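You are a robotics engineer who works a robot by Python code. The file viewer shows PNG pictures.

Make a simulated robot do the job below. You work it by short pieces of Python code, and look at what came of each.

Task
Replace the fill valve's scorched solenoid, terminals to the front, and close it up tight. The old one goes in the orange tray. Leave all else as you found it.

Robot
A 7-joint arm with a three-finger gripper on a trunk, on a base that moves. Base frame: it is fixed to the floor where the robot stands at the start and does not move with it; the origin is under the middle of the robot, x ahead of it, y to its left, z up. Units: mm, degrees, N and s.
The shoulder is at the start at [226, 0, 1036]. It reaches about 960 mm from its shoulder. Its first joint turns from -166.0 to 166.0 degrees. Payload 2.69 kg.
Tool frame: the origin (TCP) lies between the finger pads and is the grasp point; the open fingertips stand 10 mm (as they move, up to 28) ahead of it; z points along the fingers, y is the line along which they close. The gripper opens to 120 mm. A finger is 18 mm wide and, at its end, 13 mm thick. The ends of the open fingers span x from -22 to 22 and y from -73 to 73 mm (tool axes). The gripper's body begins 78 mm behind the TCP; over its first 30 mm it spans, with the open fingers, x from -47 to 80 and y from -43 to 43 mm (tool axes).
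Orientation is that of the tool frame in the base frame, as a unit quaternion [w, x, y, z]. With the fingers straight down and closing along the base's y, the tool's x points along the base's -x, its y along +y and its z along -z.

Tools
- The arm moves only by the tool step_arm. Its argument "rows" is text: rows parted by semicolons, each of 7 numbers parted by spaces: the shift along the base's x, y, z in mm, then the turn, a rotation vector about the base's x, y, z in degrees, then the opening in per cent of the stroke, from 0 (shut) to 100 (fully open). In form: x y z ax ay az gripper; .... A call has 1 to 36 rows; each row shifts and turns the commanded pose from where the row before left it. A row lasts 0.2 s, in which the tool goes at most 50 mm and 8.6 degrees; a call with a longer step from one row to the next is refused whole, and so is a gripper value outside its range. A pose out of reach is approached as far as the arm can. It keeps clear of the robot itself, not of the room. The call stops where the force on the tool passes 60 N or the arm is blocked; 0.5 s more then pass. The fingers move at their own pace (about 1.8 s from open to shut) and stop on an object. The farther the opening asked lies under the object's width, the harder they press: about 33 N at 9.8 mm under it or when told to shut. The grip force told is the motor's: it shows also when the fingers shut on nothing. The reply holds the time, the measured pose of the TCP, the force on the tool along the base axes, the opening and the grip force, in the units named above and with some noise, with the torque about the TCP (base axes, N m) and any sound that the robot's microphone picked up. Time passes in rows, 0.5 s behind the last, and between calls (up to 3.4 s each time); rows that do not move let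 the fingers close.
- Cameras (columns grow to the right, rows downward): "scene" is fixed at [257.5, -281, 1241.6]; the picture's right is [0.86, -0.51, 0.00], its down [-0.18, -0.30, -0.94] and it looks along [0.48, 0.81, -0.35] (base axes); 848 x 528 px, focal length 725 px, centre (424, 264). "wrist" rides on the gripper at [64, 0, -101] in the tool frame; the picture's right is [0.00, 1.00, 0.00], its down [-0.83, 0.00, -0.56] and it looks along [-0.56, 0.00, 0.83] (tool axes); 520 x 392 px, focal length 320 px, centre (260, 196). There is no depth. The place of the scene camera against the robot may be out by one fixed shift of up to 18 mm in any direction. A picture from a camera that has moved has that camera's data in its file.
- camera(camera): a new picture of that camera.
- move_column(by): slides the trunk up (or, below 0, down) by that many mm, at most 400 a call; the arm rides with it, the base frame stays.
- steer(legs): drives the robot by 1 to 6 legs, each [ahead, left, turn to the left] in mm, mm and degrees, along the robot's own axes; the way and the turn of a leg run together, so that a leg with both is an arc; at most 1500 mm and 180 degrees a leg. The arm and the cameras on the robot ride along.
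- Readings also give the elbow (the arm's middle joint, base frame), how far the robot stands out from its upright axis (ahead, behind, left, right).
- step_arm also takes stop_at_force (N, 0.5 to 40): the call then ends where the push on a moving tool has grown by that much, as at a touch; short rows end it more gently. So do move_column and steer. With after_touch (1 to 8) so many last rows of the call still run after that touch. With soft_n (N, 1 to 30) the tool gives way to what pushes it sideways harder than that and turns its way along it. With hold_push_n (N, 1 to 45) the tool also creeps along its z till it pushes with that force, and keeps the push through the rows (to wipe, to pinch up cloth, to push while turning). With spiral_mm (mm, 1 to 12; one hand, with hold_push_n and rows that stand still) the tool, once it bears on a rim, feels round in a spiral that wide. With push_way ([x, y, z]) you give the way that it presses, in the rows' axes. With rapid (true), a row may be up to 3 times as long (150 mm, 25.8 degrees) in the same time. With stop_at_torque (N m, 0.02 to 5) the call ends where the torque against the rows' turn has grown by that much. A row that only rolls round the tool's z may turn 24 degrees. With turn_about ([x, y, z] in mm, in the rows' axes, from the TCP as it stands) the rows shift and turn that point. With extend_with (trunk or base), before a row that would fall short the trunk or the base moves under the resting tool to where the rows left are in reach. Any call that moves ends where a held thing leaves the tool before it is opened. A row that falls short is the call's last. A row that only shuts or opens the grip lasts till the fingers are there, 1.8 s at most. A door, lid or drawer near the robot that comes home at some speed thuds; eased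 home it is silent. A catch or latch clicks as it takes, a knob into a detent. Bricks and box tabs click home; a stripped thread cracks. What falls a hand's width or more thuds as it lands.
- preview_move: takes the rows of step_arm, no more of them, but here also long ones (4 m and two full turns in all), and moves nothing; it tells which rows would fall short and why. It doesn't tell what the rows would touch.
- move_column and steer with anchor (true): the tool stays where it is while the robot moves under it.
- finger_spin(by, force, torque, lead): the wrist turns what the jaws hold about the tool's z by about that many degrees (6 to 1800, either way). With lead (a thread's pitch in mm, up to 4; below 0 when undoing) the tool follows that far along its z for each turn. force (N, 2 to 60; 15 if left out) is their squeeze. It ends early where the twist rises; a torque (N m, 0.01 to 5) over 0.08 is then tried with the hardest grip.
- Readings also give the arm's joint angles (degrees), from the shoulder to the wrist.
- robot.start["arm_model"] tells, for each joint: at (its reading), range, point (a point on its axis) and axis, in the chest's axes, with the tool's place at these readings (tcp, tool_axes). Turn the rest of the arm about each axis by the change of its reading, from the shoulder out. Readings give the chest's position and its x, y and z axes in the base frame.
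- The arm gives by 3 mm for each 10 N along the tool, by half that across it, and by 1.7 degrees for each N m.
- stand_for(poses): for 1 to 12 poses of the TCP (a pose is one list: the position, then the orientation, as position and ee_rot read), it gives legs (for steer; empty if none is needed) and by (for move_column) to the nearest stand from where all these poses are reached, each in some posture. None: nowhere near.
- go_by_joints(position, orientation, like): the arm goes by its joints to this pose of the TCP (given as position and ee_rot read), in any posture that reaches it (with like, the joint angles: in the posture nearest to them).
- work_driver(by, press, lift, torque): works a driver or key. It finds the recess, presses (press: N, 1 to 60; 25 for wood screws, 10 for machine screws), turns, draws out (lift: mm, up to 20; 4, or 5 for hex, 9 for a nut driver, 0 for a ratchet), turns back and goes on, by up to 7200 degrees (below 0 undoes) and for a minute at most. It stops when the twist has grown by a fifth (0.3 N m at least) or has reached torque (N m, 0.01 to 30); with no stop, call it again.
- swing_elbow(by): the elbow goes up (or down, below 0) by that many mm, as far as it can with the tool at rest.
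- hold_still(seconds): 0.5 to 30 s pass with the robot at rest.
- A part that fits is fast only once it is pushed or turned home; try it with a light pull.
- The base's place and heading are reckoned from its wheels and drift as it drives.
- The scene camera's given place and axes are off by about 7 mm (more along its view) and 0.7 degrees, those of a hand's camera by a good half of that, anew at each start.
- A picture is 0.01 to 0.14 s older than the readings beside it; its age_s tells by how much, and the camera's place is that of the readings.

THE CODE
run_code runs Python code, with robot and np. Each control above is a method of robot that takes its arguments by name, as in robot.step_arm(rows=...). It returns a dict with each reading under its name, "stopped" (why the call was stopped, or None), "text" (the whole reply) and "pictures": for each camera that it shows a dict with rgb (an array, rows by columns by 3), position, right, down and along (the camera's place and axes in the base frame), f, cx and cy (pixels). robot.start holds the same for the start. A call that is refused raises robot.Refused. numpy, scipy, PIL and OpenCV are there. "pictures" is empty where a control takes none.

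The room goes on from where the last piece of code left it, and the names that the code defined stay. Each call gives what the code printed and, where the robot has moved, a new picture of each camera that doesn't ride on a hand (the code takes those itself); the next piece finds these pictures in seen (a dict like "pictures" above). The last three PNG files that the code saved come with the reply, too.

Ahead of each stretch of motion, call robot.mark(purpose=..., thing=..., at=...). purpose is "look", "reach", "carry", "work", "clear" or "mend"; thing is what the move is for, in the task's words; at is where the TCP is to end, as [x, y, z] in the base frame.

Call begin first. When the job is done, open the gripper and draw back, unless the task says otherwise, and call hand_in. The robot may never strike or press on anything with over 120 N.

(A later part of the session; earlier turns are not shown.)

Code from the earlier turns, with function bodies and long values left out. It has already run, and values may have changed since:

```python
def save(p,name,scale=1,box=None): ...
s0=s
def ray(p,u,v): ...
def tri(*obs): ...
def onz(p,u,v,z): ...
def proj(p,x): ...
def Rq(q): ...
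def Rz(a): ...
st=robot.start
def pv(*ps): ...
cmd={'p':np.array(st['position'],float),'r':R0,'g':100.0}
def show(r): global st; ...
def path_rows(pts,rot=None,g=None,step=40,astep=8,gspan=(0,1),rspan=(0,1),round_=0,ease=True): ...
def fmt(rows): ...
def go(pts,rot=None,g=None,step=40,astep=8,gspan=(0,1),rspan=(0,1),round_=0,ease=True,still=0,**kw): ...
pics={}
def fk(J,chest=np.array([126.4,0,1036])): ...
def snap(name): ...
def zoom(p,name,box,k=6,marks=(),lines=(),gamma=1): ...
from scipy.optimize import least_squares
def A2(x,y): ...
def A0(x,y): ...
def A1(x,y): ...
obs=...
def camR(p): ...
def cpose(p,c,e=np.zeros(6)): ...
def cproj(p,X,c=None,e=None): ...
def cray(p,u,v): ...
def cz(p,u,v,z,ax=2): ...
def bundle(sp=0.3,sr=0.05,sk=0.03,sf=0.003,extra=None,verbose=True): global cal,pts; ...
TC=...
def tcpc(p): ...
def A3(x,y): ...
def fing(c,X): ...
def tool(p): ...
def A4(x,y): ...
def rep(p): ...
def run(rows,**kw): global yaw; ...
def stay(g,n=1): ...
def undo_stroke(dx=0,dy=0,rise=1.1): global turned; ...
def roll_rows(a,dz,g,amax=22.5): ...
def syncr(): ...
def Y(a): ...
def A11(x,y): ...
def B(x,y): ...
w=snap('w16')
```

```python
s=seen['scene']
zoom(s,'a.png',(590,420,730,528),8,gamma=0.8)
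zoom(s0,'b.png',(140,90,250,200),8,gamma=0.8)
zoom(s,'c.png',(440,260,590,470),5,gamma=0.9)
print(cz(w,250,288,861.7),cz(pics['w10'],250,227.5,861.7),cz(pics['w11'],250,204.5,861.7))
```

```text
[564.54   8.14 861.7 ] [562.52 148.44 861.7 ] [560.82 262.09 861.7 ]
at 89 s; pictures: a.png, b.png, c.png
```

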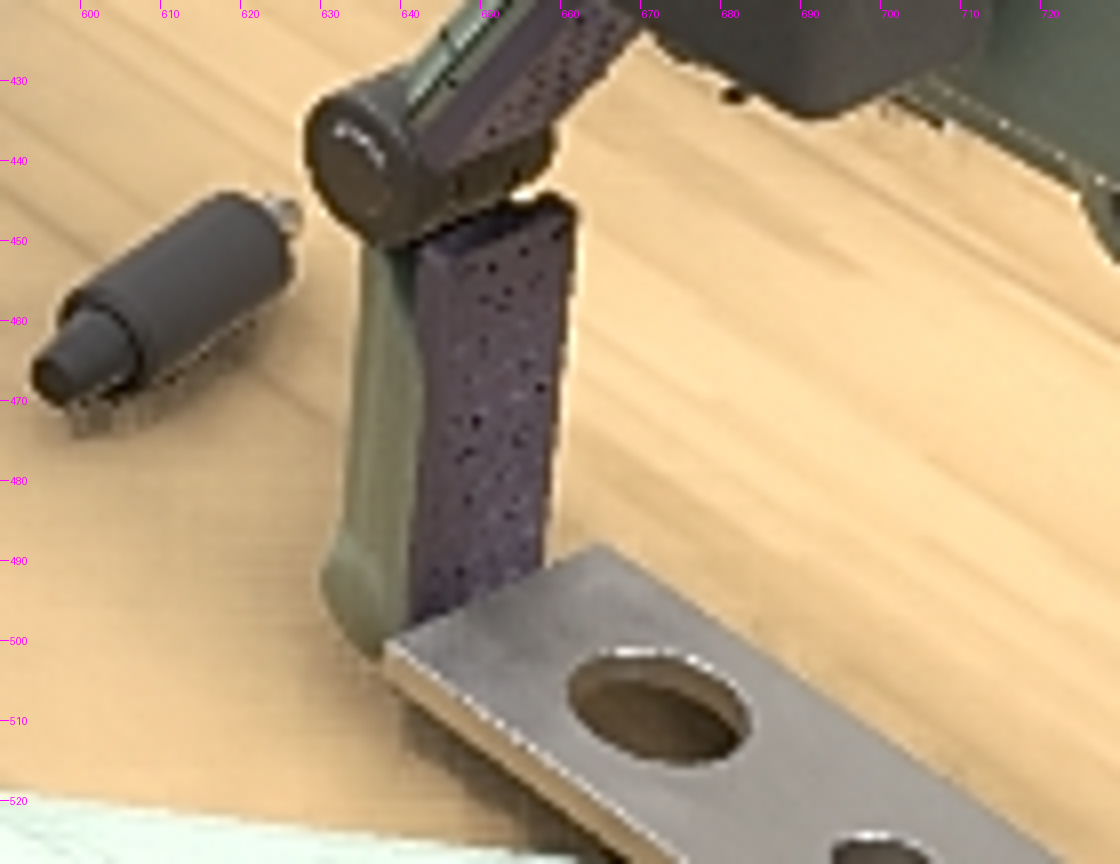

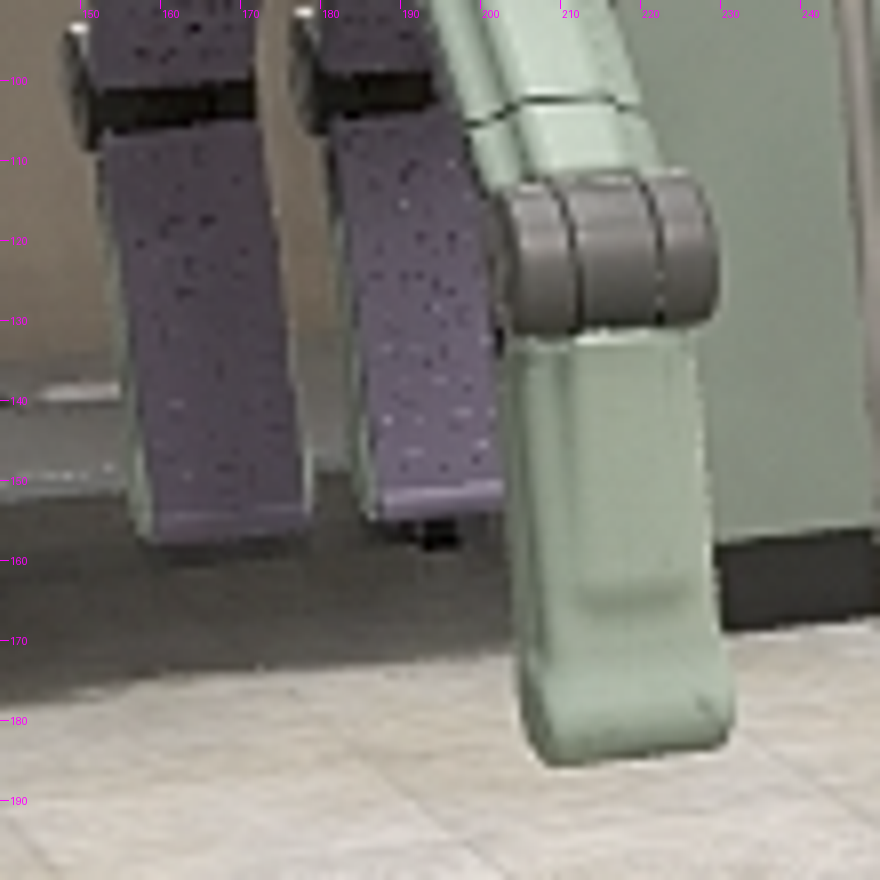

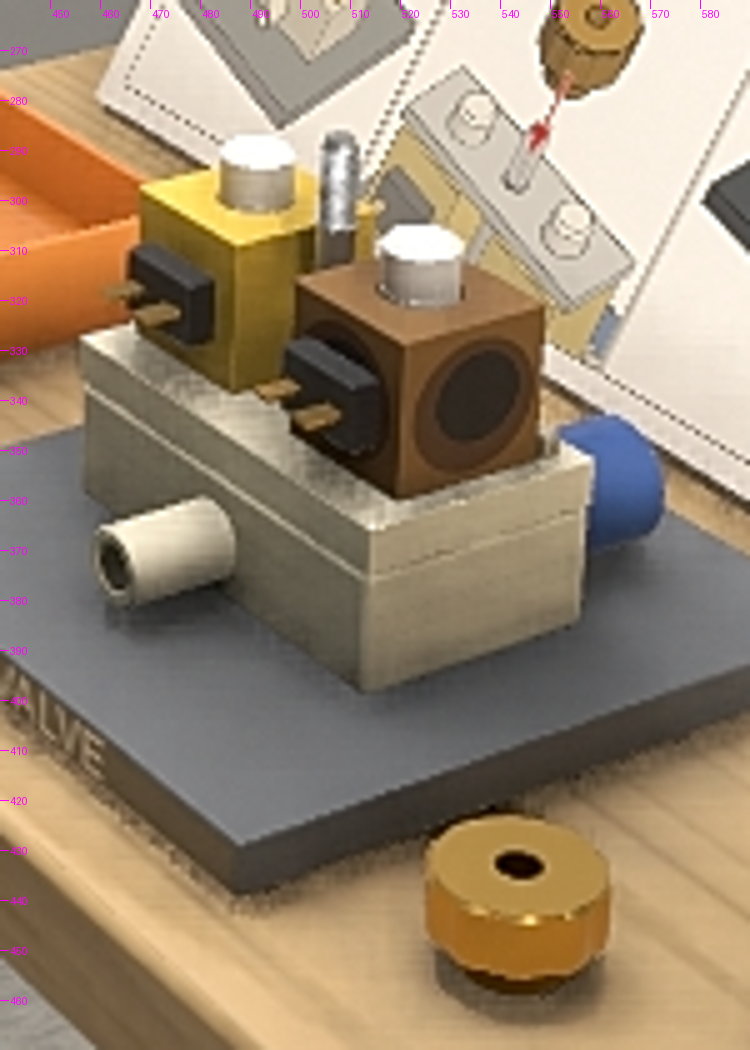

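```python
cmd['p']=np.array([645,5,881.9])
r=run([[0,0,-1.2,0,0,0,72],[0,0,-1.0,0,0,0,72]]+stay(72,3))
w=snap('w17');print(tcpc(w));print(cz(w,250,288,861.7))
def edge_v(p,u0,u1,v0,v1):
    g=p['rgb'][v0:v1,u0:u1].astype(float).mean((1,2));d=np.abs(np.diff(g));i=d.argmax();k=np.arange(max(i-2,0),min(i+3,len(d)));return v0+1+(d[k]*k).sum()/d[k].sum()
for k in('w15','w16','w17'): print(k,edge_v(pics[k],240,260,265,300))
s=robot.camera(camera='scene')['pictures']['scene'];zoom(s,'a.png',(590,420,730,528),8,gamma=0.8)
```

```text
t 90.3 pos [645.1, 4.4, 881.4] eul [   0.12    0.34 -178.74] F [0.7, 0.7, -0.1] T [0.03, -0.02, -0.01] w 92.2 gf 17.7 stop None
  J [59.7, 98.1, -82.4, 119.3, 100.3, -92.6, -121.0] elbow [434.6, -289.1, 1092.5] trunk [-615.0, -2.0]
  > mean force: [-0.08, -0.28, -0.55]
  > joints allow a turn about the tool's z of: [300.0, -50.0]
  cmd [645.    5.  879.7] yaw 220.4
(array([643.55,   4.77, 881.41]), array([   0.26,    0.35, -178.5 ]))
[565.21   8.19 861.7 ]
w15 281.2218358831711
w16 288.10277324632955
w17 289.23835920177385
at 90 s; pictures: scene, a.png
```

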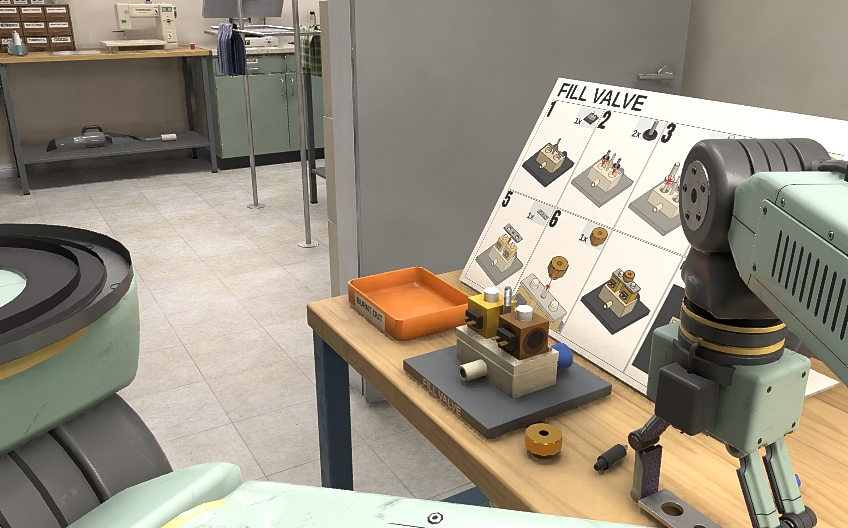

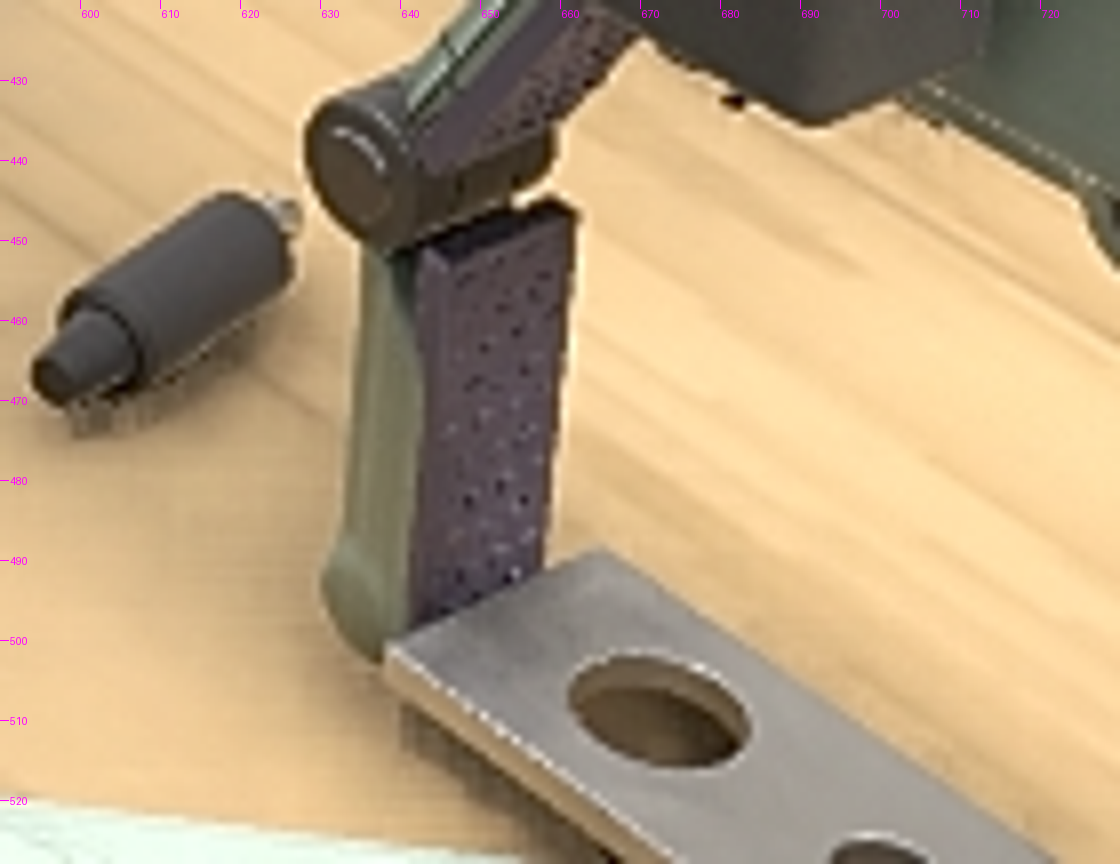

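```python
r=run([[0,0,-1.0,0,0,0,72],[0,0,-1.0,0,0,0,72]]+stay(72,3))
w=snap('w18');print(tcpc(w));print(edge_v(w,240,260,265,300))
s=robot.camera(camera='scene')['pictures']['scene'];zoom(s,'a.png',(590,420,730,528),8,gamma=0.8)
```

```text
t 91.4 pos [646.4, 5.6, 880.5] eul [   0.12    0.46 -178.62] F [-1.6, -2.2, 4.7] T [0.08, 0.13, 0.02] w 92.2 gf 17.2 stop None
  J [59.7, 97.9, -82.4, 119.1, 100.4, -92.6, -121.1] elbow [435.2, -291.4, 1093.6] trunk [-615.0, -2.0]
  > mean force: [-1.55, -2.56, 4.44]
  > joints allow a turn about the tool's z of: [300.0, -50.0]
  cmd [645.    5.  877.7] yaw 220.4
(array([644.46,   5.26, 881.43]), array([   0.09,    0.24, -178.4 ]))
295.2324414715719
at 91 s; pictures: scene, a.png
```

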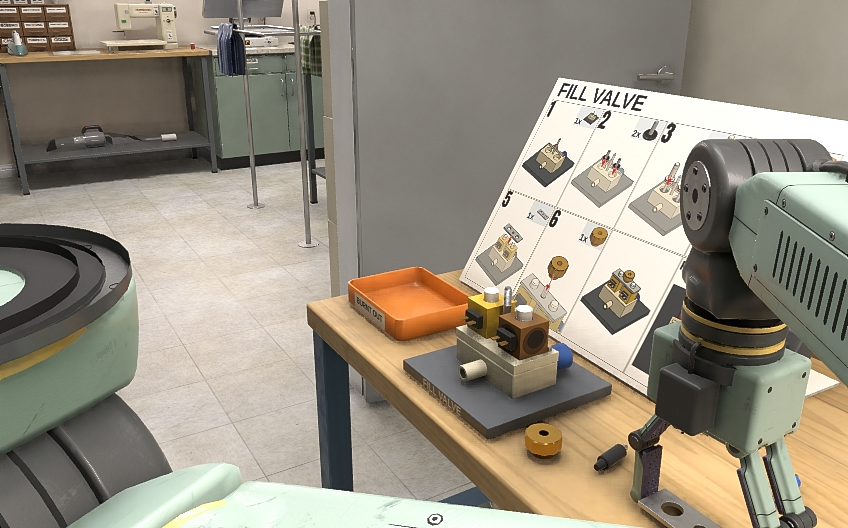

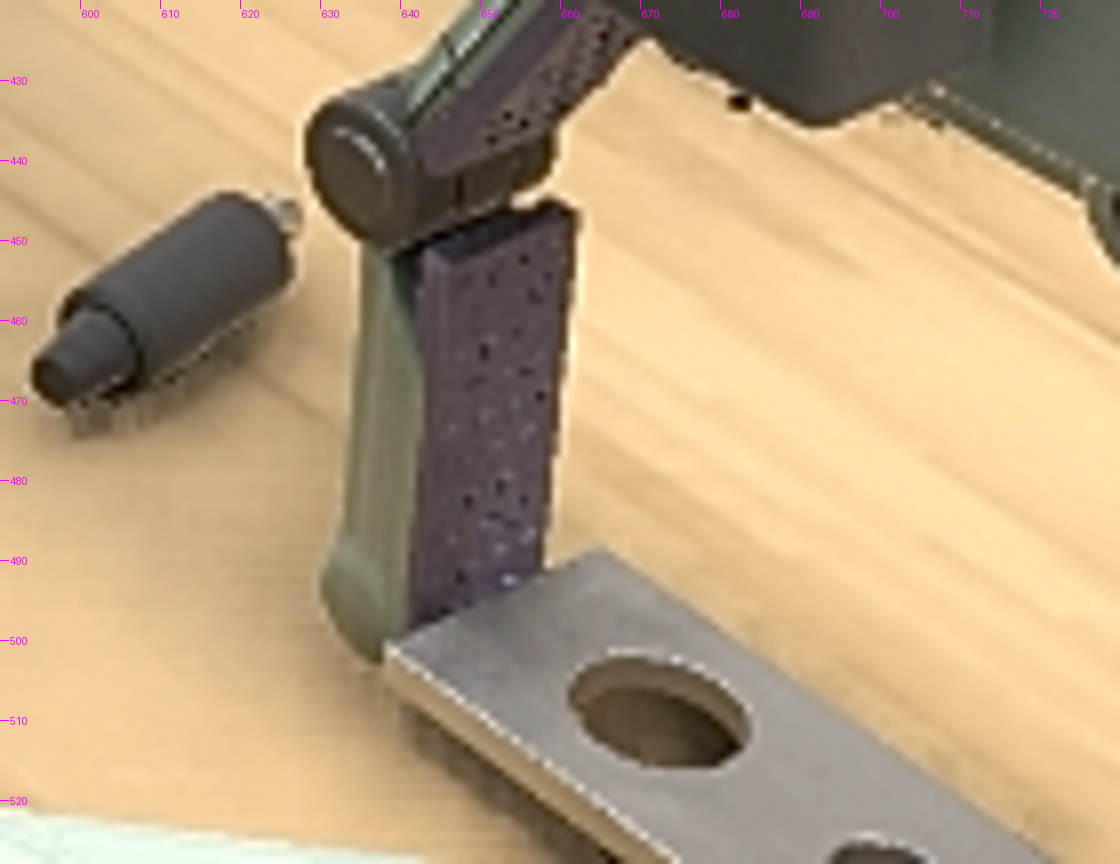

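```python
robot.mark(purpose='clear',thing="fill valve's retaining plate",at=[645,5,930])
r=run([[0,0,1.0,0,0,0,85]]+stay(85,1))
w=snap('w19');print(tcpc(w));zoom(w,'b.png',(80,50,440,270),3)
robot.mark(purpose='reach',thing="scorched solenoid",at=[655,229.8,1000])
cmd['r']=Rq(st['ee_rot'])
r=go([[645,5,960],[650,120,1015],[655,229.8,1015],[655,229.8,1000]],Y(91.2),g=44,gspan=(0.15,1),rspan=(0.1,0.9),round_=40,step=32)
w=snap('w20');print(tcpc(w));zoom(w,'a.png',(130,10,390,230),4,marks=[cproj(w,x) for x in pts.values()]);save(w,'c.png',2)
```

```text
t 92.3 pos [643.9, 6.8, 879.6] eul [   0.12    0.34 -179.2 ] F [0.3, 0.6, 0.6] T [0.01, 0.01, 0.0] w 102.4 gf 0.1 stop None
  J [59.6, 97.9, -82.5, 119.3, 100.3, -92.5, -120.4] elbow [436.9, -286.3, 1093.5] trunk [-615.0, -2.0]
  > joints allow a turn about the tool's z of: [300.0, -50.0]
  cmd [645.    5.  878.7] yaw 220.4
(array([643.91,   6.06, 878.79]), array([   0.08,    0.28, -178.92]))
t 96.4 pos [654.4, 229.8, 1000.7] eul [ 0.16  0.16 91.54] F [-0.5, -0.2, 0.4] T [0.01, -0.01, -0.01] w 52.9 gf 0.1 stop None
  J [24.8, 110.7, -78.1, 98.2, 112.5, -98.1, -14.3] elbow [543.8, -109.7, 1172.5] trunk [-615.0, -2.0]
  > joints allow a turn about the tool's z of: [190.0, -160.0]
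  cmd [ 655.   229.8 1000. ]
(array([ 652.65,  228.51, 1000.1 ]), array([ 0.09,  0.09, 91.7 ]))
at 96 s; pictures: scene, b.png, a.png, c.png
```

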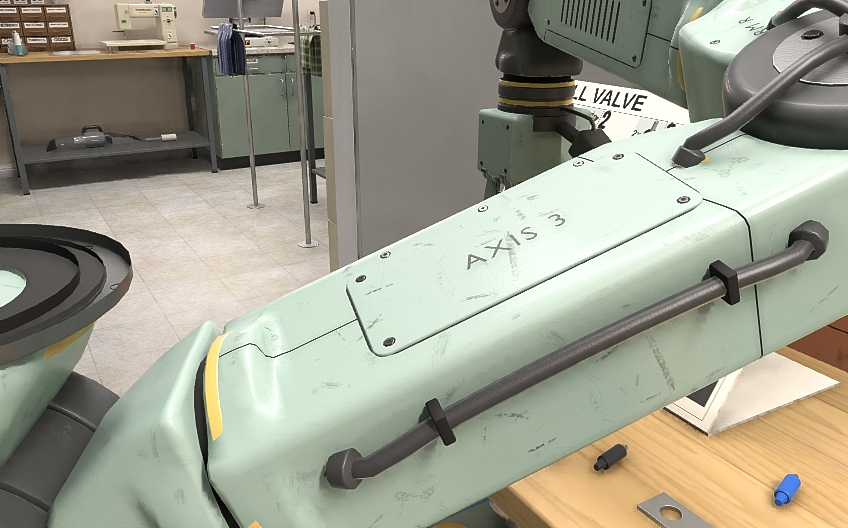

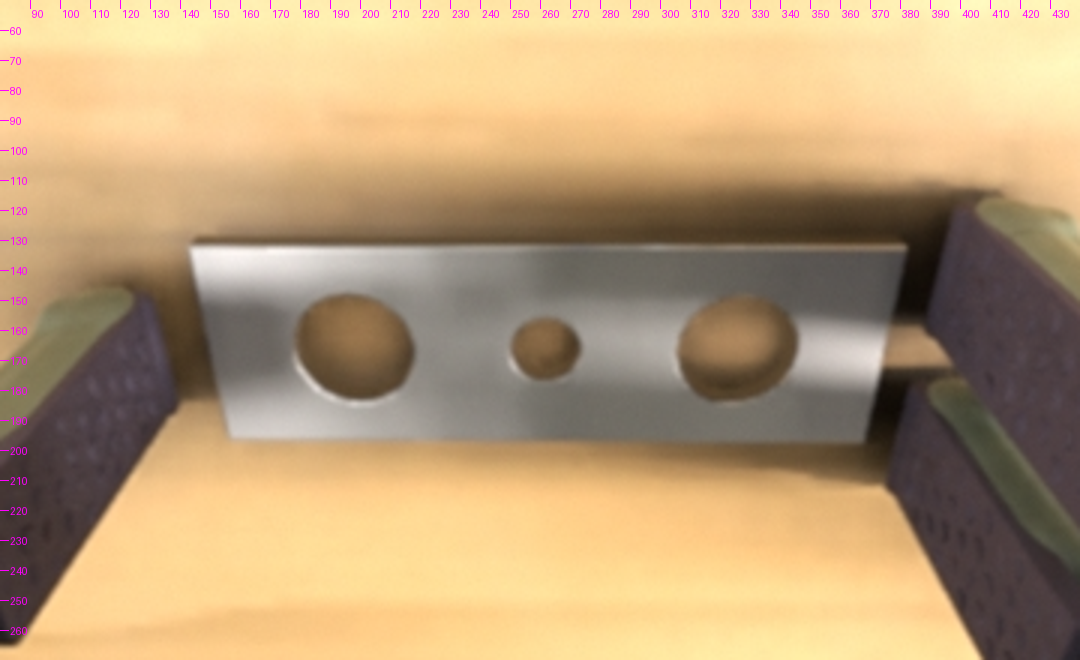

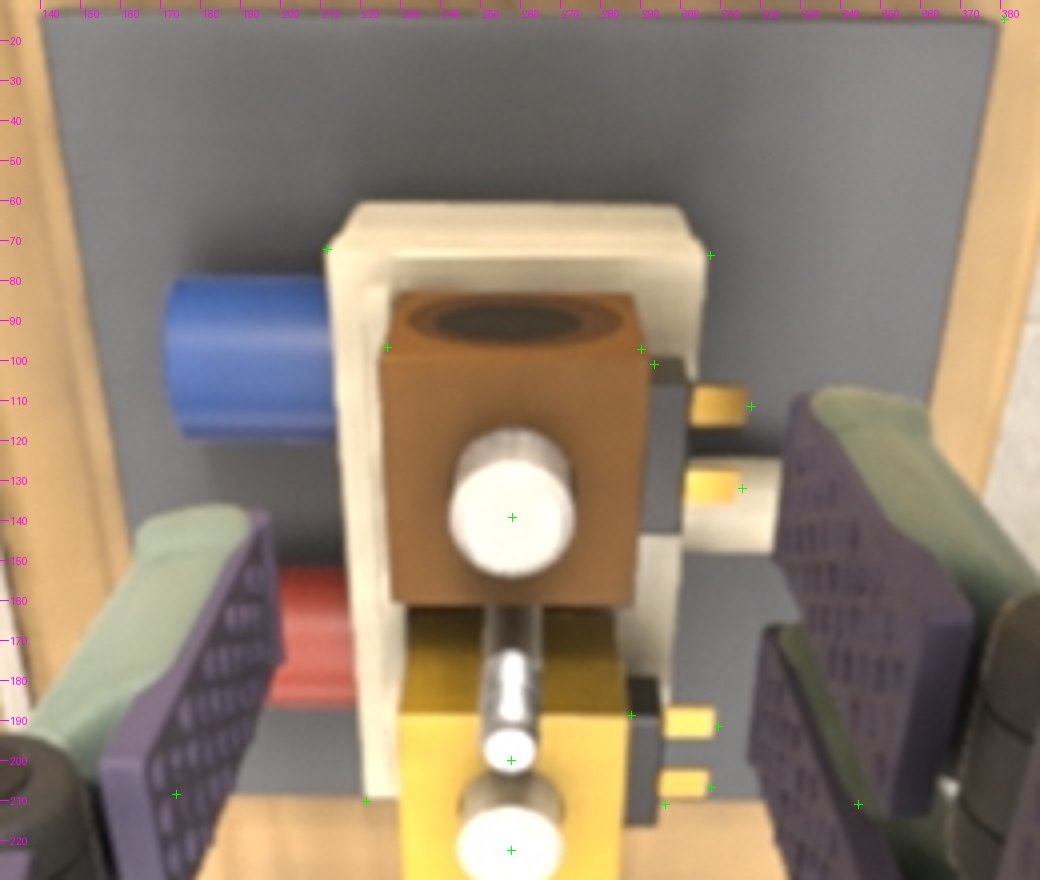

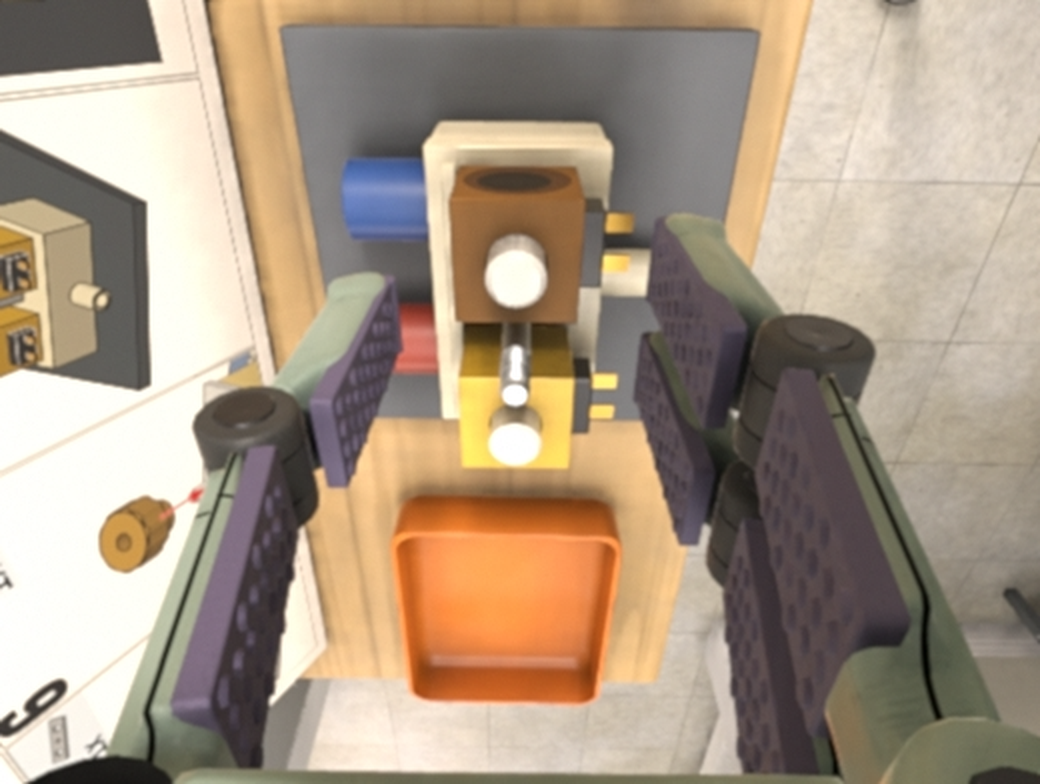

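```python
def A20(x,y): return (130+x/4,10+y/4)
for n,xy in dict(tubeR=(512,518),t1=(748,406),t2=(738,487),t3=(715,724),t4=(709,784),bodyFR=(707,256),bodyBR=(327,252),bodyBL=(365,798),baseFR=(1001,24),coilL_FR=(627,714),coilR_FR=(650,363)).items(): obs[n]['w20']=A20(*xy)
obs['blk1']=dict(w3=A3(195,234),w20=A20(687,385),w2=A2(154,207))
obs['blk2']=dict(w3=A3(392,231),w20=A20(680,535),w2=A2(390,203))
obs['stud']=dict(w3=A3(513,545),w20=A20(511,750),w2=A2(551,575),w11=A11(532,409))
bundle(sp=0.8,sr=0.1,extra=fing,verbose=False)
rep(w)
for n in('tubeR','tubeL','stud','blk1','blk2','coilR_FR','bodyFR','baseFR','t1'): print(n,pts[n])
C=np.array([cz(w,*A20(*xy),943.8) for xy in[(380,361),(650,363),(635,605),(391,603)]]);print(C,C.mean(0))
o,Rt=tool(w);print((C-o)@Rt,(C.mean(0)-o)@Rt,(pts['tubeR']-o)@Rt)
for uv in[(197,272),(310,273),(300,350),(206,349)]: print(cz(w,*uv,890))
```

```text
cost 52.90098504906322 cal [0.733, 0.878, 0.043, 0.191, -0.358, -0.442, -0.014, 0.003] sd [0.307, 0.301, 0.52, 0.115, 0.11, 0.116, 0.006, 0.003]
tool [ 652.47  228.29 1001.04] [ 0.08  0.07 91.72] fk [ 1.86  1.36 -2.43] read [ 1.93  1.51 -0.34] cmd [ 2.53  1.51 -1.04]
tubeR [653.92 229.82 953.86]
tubeL [652.66 282.44 953.04]
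stud [653.01 256.17 966.65]
blk1 [630.84 218.87 933.09]
blk2 [630.2  241.15 932.58]
coilR_FR [637.27 213.12 943.49]
bodyFR [627.23 207.29 911.05]
baseFR [579.71 179.05 872.25]
t1 [621.61 223.36 927.81]
[[670.81 213.97 943.8 ]
 [637.37 213.03 943.8 ]
 [636.47 246.59 943.8 ]
 [670.18 247.53 943.8 ]] [653.71 230.28 943.8 ]
[[ 14.79 -17.98  57.23]
 [ 14.72  15.48  57.28]
 [-18.84  15.36  57.24]
 [-18.77 -18.36  57.19]] [-2.02 -1.38 57.24] [-1.54 -1.56 47.17]
[707.43 394.05 890.  ]
[600.9  390.92 890.  ]
[597.17 519.02 890.  ]
[706.73 522.13 890.  ]
at 96 s; pictures: none, as the robot has not moved
```

```python
robot.mark(purpose='reach',thing="scorched solenoid",at=[656.1,231.2,959.3])
r=go([[656.1,231.2,980],[656.1,231.2,959.3]],cmd['r'].__class__.from_rotvec([0,0,-0.3],degrees=True)*cmd['r'],step=10,stop_at_force=6)
def locate(p,ob):
    names=list(ob);X=np.array([pts[n] for n in names]);U=np.array([ob[n] for n in names])
    sol=least_squares(lambda e:np.r_[((cproj(p,X,cal,e)-U)/0.4).ravel(),e/[1,1,1,.1,.1,.1]],np.zeros(6));p['e']=sol.x;rep(p)
w=snap('w21');print(tcpc(w));zoom(w,'a.png',(130,40,390,260),4,marks=[cproj(w,x) for x in pts.values()])
```

```text
t 98.5 pos [656.3, 231.7, 960.2] eul [ 0.    0.16 90.97] F [-0.3, -0.1, 0.0] T [0.0, -0.03, -0.01] w 52.9 gf 0.1 stop None
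  J [24.8, 108.1, -81.5, 100.6, 109.4, -94.7, -13.0] elbow [548.5, -110.1, 1156.8] trunk [-615.0, -2.0]
  > joints allow a turn about the tool's z of: [190.0, -160.0]
  cmd [656.1 231.2 959.3]
(array([654.67, 230.38, 960.77]), array([ 0.03,  0.11, 91.24]))
at 98 s; pictures: scene, a.png
```

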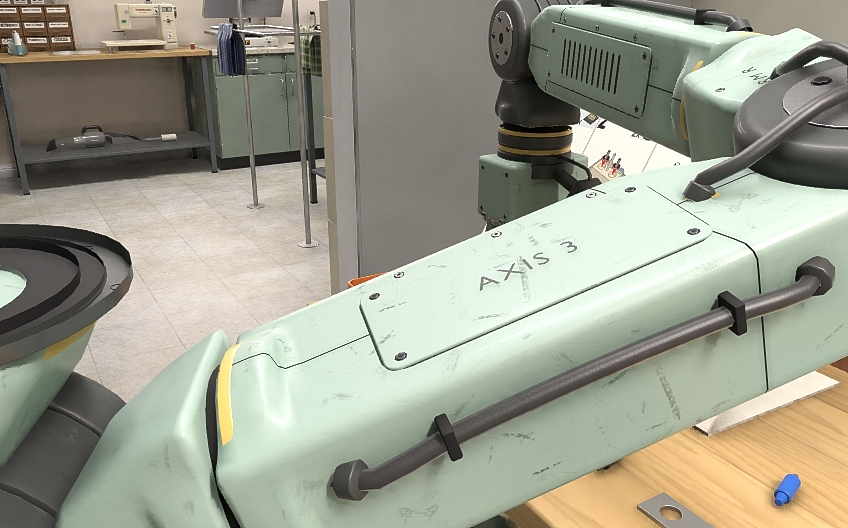

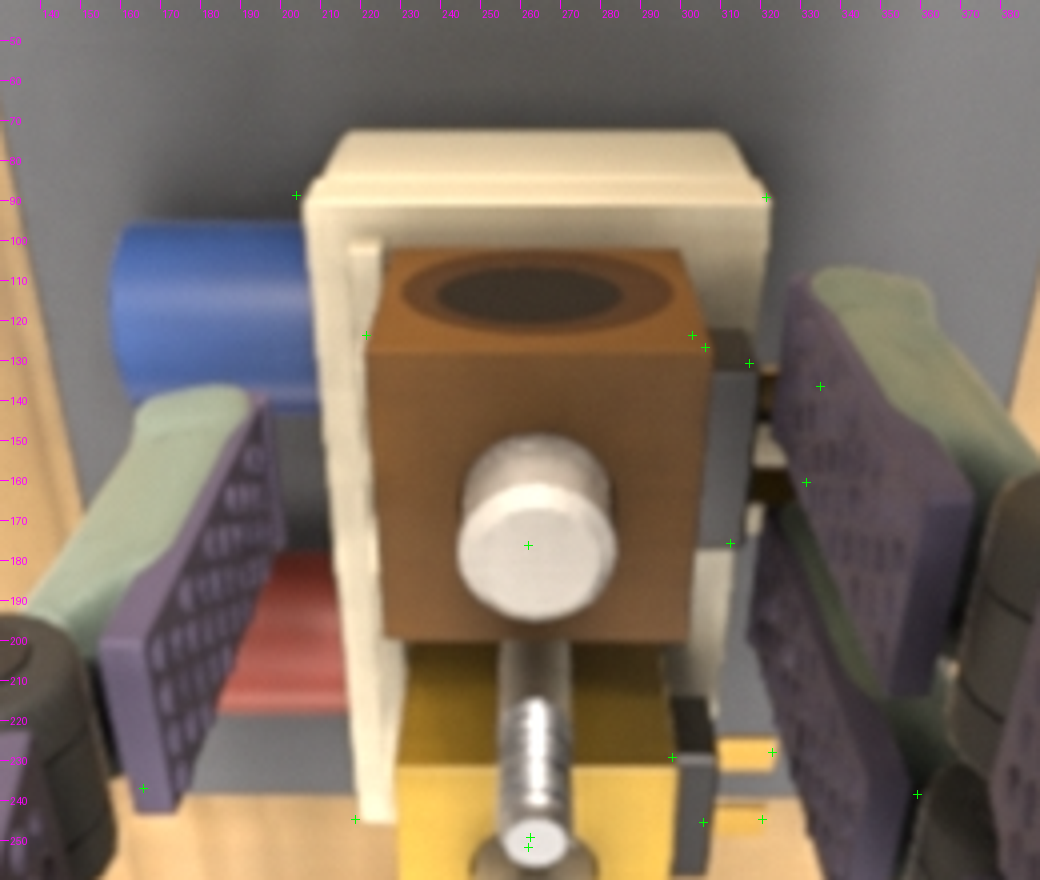

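```python
def Z(x,y): return (130+x/4,40+y/4)
locate(w,dict(tubeR=Z(537,553),stud=Z(536,843),bodyFR=Z(772,205),bodyBR=Z(304,205),coilL_FR=Z(677,766),bodyBL=Z(361,823)))
o,Rt=tool(w);print((pts['tubeR']-o)@Rt)
r=run([[-1.1,0.2,0,0,0,0,22]]+stay(22,4))
w=snap('w22');print(tcpc(w));zoom(w,'a.png',(130,40,390,260),4,marks=[cproj(w,x) for x in pts.values()])
CO0=cmd['p'].copy()
if 30<r['width']<36 and np.abs(r['mean force']).max()<6:
    robot.mark(purpose='carry',thing="scorched solenoid",at=list(CO0+[0,0,52]))
    r=go([CO0+[0,0,52]],step=6,stop_at_force=8)
    w=snap('w23');print(tcpc(w));zoom(w,'b.png',(130,10,390,230),4,marks=[cproj(w,x) for x in pts.values()])
```

```text
tool [655.38 229.47 960.83] [-0.01  0.13 91.25] fk [ 2.08  2.18 -2.55] read [ 0.92  2.23 -0.63] cmd [ 0.72  1.73 -1.53]
[-0.4   1.45  6.97]
t 99.6 pos [657.0, 231.9, 961.5] eul [ 0.16 -0.   91.13] F [-0.5, 0.7, 2.7] T [0.02, 0.1, 0.01] w 33.8 gf 22.3 stop None
  J [24.8, 108.1, -81.3, 100.6, 109.7, -94.9, -13.0] elbow [548.5, -110.1, 1156.8] trunk [-615.0, -2.0]
  > mean force: [-1.17, 0.65, 3.2]
  > joints allow a turn about the tool's z of: [190.0, -160.0]
  cmd [655.  231.4 959.3] yaw 220.4
(array([654.52, 231.42, 960.97]), array([ 0.23,  0.03, 91.24]))
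t 102.3 pos [655.9, 231.2, 1012.3] eul [ 0.    0.   90.97] F [-0.6, -0.4, -0.7] T [-0.03, 0.02, -0.02] w 33.8 gf 19.5 stop None
  J [24.2, 111.5, -77.4, 96.7, 113.1, -99.2, -14.3] elbow [541.7, -102.2, 1180.1] trunk [-615.0, -2.0]
  > joints allow a turn about the tool's z of: [190.0, -160.0]
  cmd [ 655.   231.4 1011.3]
(array([ 654.44,  230.6 , 1012.51]), array([ 0.05, -0.01, 91.32]))
at 102 s; pictures: scene, a.png, b.png
```

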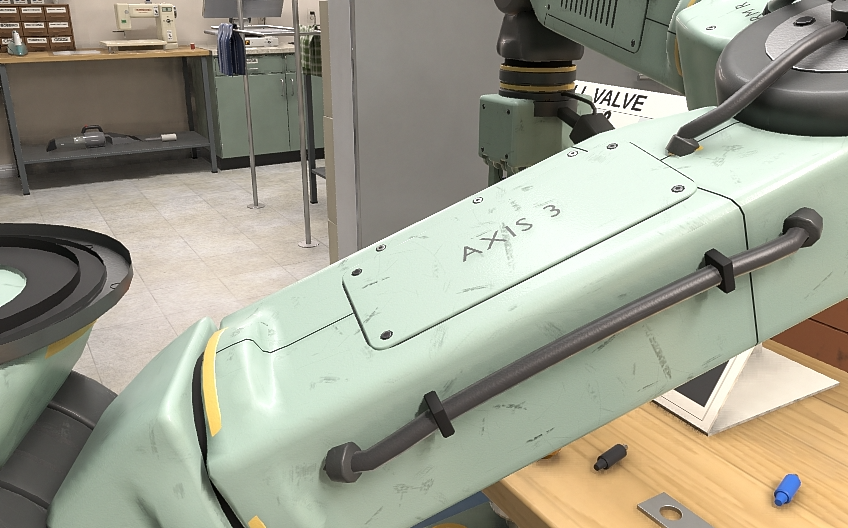

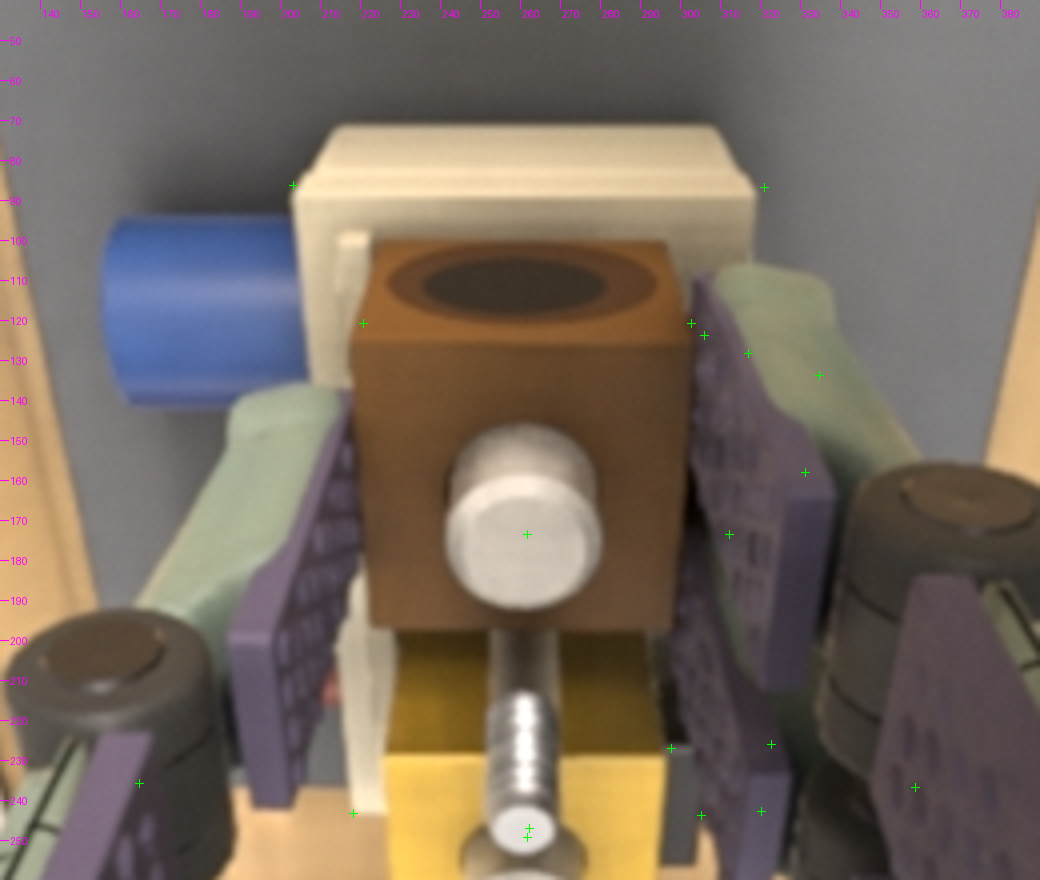

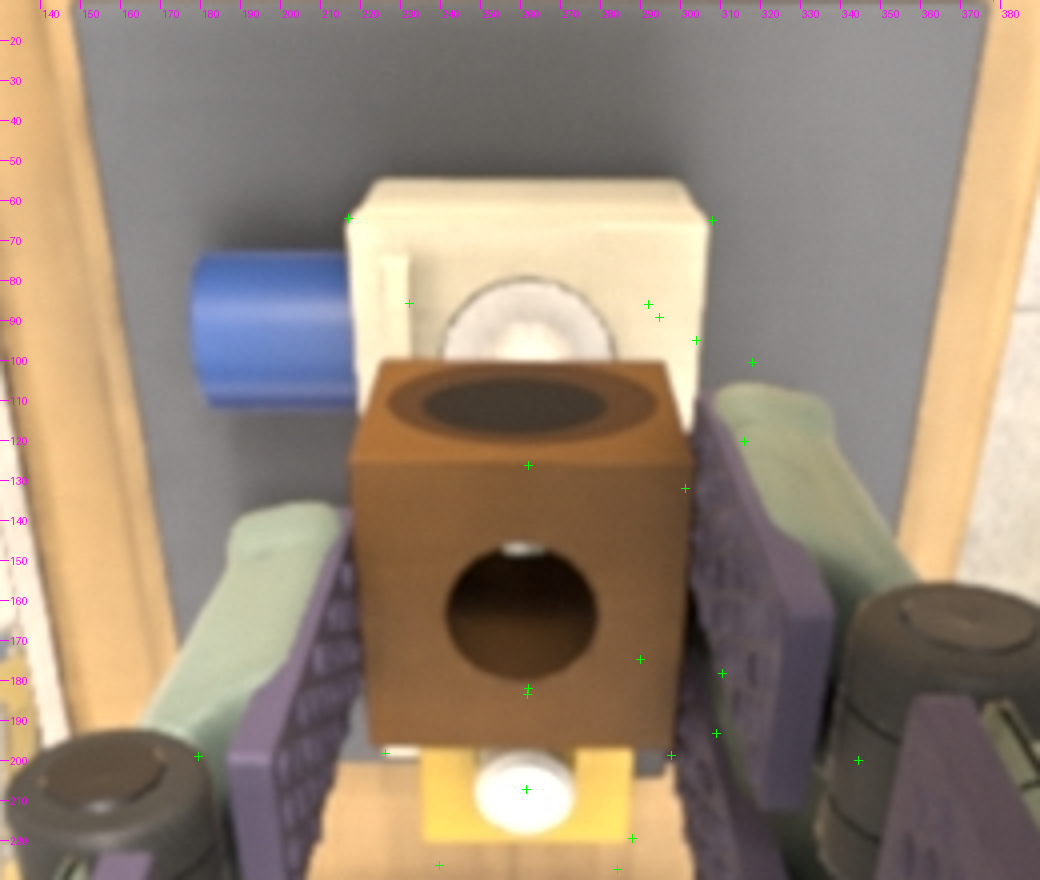

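```python
pv(([655,231.4,1040],cmd['r']),([652,455,1040],cmd['r']),([652,455,905],cmd['r']))
robot.mark(purpose='carry',thing="scorched solenoid",at=[652,455,913])
r=go([[655,231.4,1042],[652,455,1042],[652,455,926]],round_=60,step=28)
r=go([[652,455,906]],step=2,ease=False,stop_at_force=3)
w=snap('w24');print(tcpc(w));save(w,'a.png',2)
```

```text
every row is in reach
t 106.0 pos [653.2, 453.4, 926.3] eul [ 0.08  0.08 90.97] F [-0.4, -0.1, -0.7] T [0.01, 0.05, 0.0] w 33.8 gf 19.6 stop None
  J [-11.9, 105.4, -92.6, 68.4, 105.3, -93.3, -10.7] elbow [558.2, 104.9, 1133.8] trunk [-615.0, -2.0]
  > joints allow a turn about the tool's z of: [190.0, -160.0]
  cmd [652. 455. 926.]
t 108.1 pos [652.9, 454.6, 916.1] eul [ 0.08  0.08 90.97] F [0.3, -0.4, -1.0] T [-0.02, 0.01, -0.01] w 33.8 gf 19.7 stop stopped in row 8: the force on the tool changed by as much as was asked; the commanded pose now lies on the row's line, as far along as the tool got
  J [-11.9, 104.4, -92.8, 68.5, 104.5, -92.7, -10.6] elbow [560.3, 106.2, 1127.4] trunk [-616.0, -3.0]
  > joints allow a turn about the tool's z of: [190.0, -160.0]
  > stopped in row 8: the force on the tool changed by as much as was asked; the commanded pose now lies on the row's line, as far along as the tool got
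  cmd [652.9 454.6 916.1]
(array([653.07, 454.58, 917.  ]), array([ 0.14, -0.  , 91.33]))
at 108 s; pictures: scene, a.png
```

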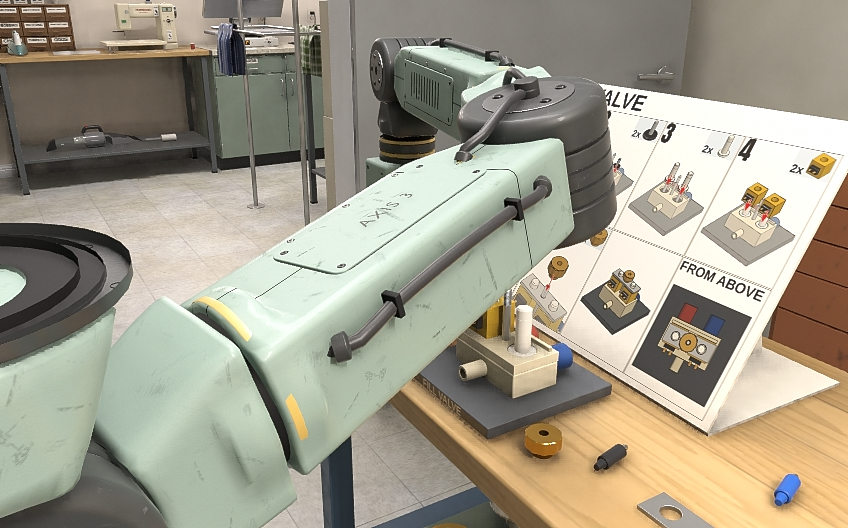

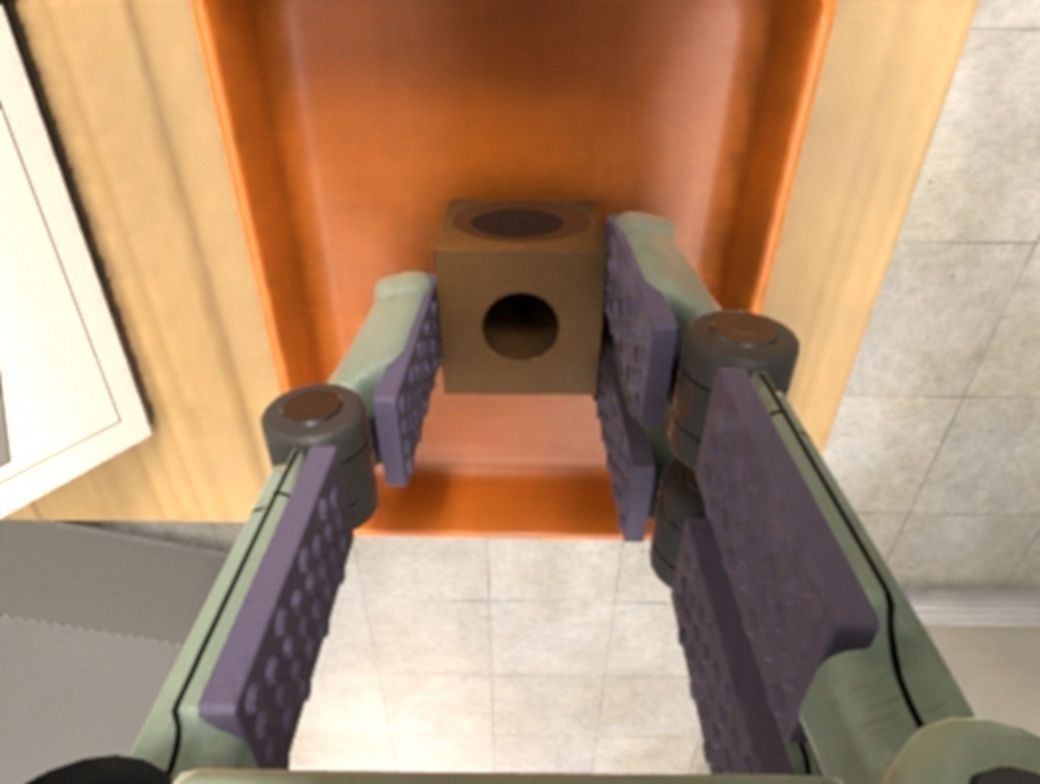

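```python
cmd['p']=np.array([652,455,915.3])
pv(([652,455,1050],cmd['r']),([640,100,1060],cmd['r']),([750,-345,1040],Y(85)),([765,-320,912],Y(90)))
robot.mark(purpose='clear',thing="scorched solenoid",at=[652,455,1000])
r=run([[0,0,-0.6,0,0,0,22]]+stay(48,1))
robot.mark(purpose='reach',thing="new solenoid",at=[750,-345,1040])
r=go([[652,455,1055],[650,100,1055],[750,-345,1040]],Y(85),g=60,gspan=(0.15,1),round_=70,step=48)
w=snap('w25');print(tcpc(w));save(w,'a.png',2)
```

```text
every row is in reach
t 109.0 pos [653.3, 455.9, 917.3] eul [ 0.08  0.08 90.97] F [-0.7, 0.1, -0.6] T [0.0, 0.03, 0.0] w 57.7 gf 0.1 stop None
  J [-12.0, 104.5, -92.7, 68.5, 104.5, -92.8, -10.5] elbow [559.7, 107.6, 1127.5] trunk [-616.0, -3.0]
  > joints allow a turn about the tool's z of: [190.0, -160.0]
  cmd [652.  455.  914.7] yaw 220.4
t 114.5 pos [751.1, -345.6, 1042.2] eul [ 0.16  0.01 85.22] F [0.0, 0.2, 0.7] T [-0.03, 0.0, 0.0] w 71.3 gf 0.0 stop None
  J [61.6, 107.5, -78.4, 53.8, 98.0, -109.7, -89.8] elbow [418.4, -283.1, 1152.4] trunk [-616.0, -3.0]
  > joints allow a turn about the tool's z of: [260.0, -80.0]
  cmd [ 750. -345. 1040.]
(array([ 749.59, -346.04, 1042.75]), array([ 0.24, -0.13, 85.44]))
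at 114 s; pictures: scene, a.png
```

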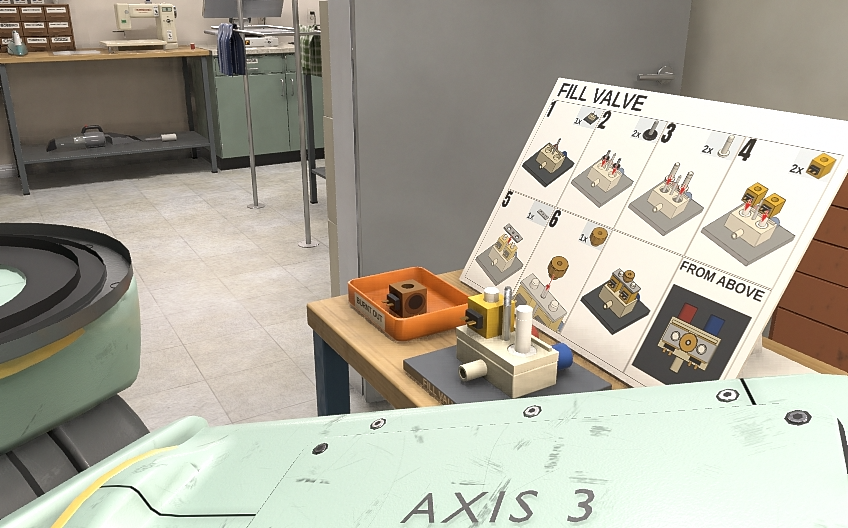

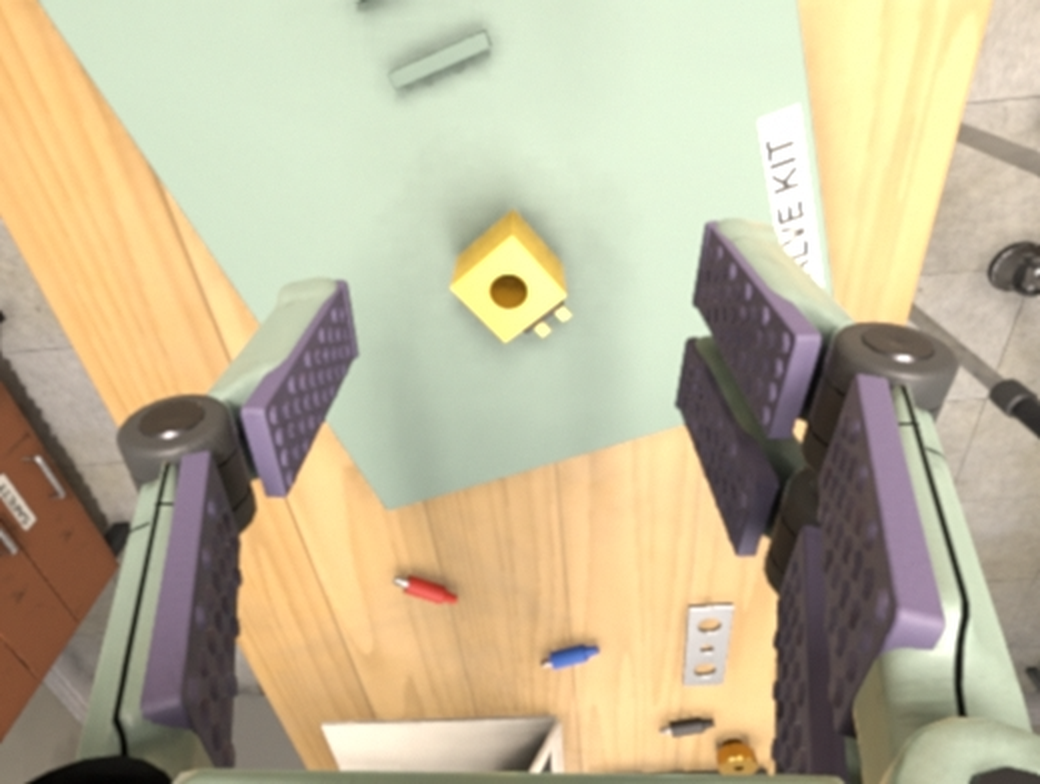

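```python
zoom(w,'a.png',(210,90,310,185),10,gamma=1.5)
```

```text
at 114 s; pictures: a.png
```

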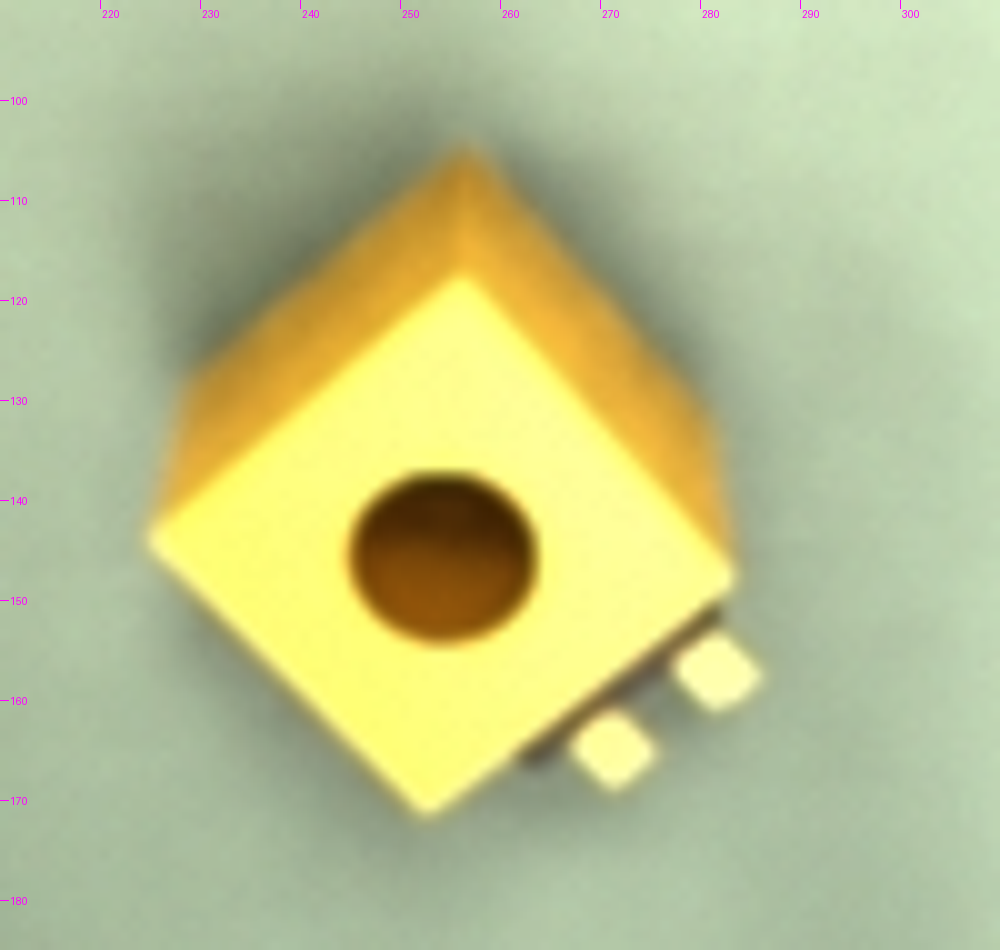

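```python
def Q(x,y): return (210+x/10,90+y/10)
for z in (894,897,900):
    C=np.array([cz(w,*Q(*xy),z) for xy in[(462,270),(740,577),(427,820),(143,540)]])
    e=np.roll(C,-1,0)-C;print(z,C.mean(0),cz(w,*Q(443,559),z),np.linalg.norm(e,axis=1),np.degrees(np.arctan2(e[:,1],e[:,0])), np.linalg.norm(cz(w,*Q(346,558),z)-cz(w,*Q(541,558),z)))
print(cz(w,*Q(741,695),881),cz(w,*Q(637,773),881))
pv(([756,-311,950],Y(38)),([756,-311,912],Y(38)))
```

```text
894 [ 759.23 -294.44  894.  ] [ 759.23 -294.42  894.  ] [35.71 35.88 35.92 35.97] [ 126.67   37.03  -53.19 -143.32] 16.52514675622688
897 [ 759.05 -295.82  897.  ] [ 759.05 -295.8   897.  ] [35.28 35.44 35.49 35.54] [ 126.67   37.03  -53.19 -143.32] 16.32689024366619
900 [ 758.87 -297.2   900.  ] [ 758.87 -297.18  900.  ] [34.85 35.01 35.06 35.1 ] [ 126.67   37.03  -53.19 -143.32] 16.128633731105502
[ 734.   -272.94  881.  ] [ 743.91 -265.55  881.  ]
every row is in reach
at 114 s; pictures: scene
```

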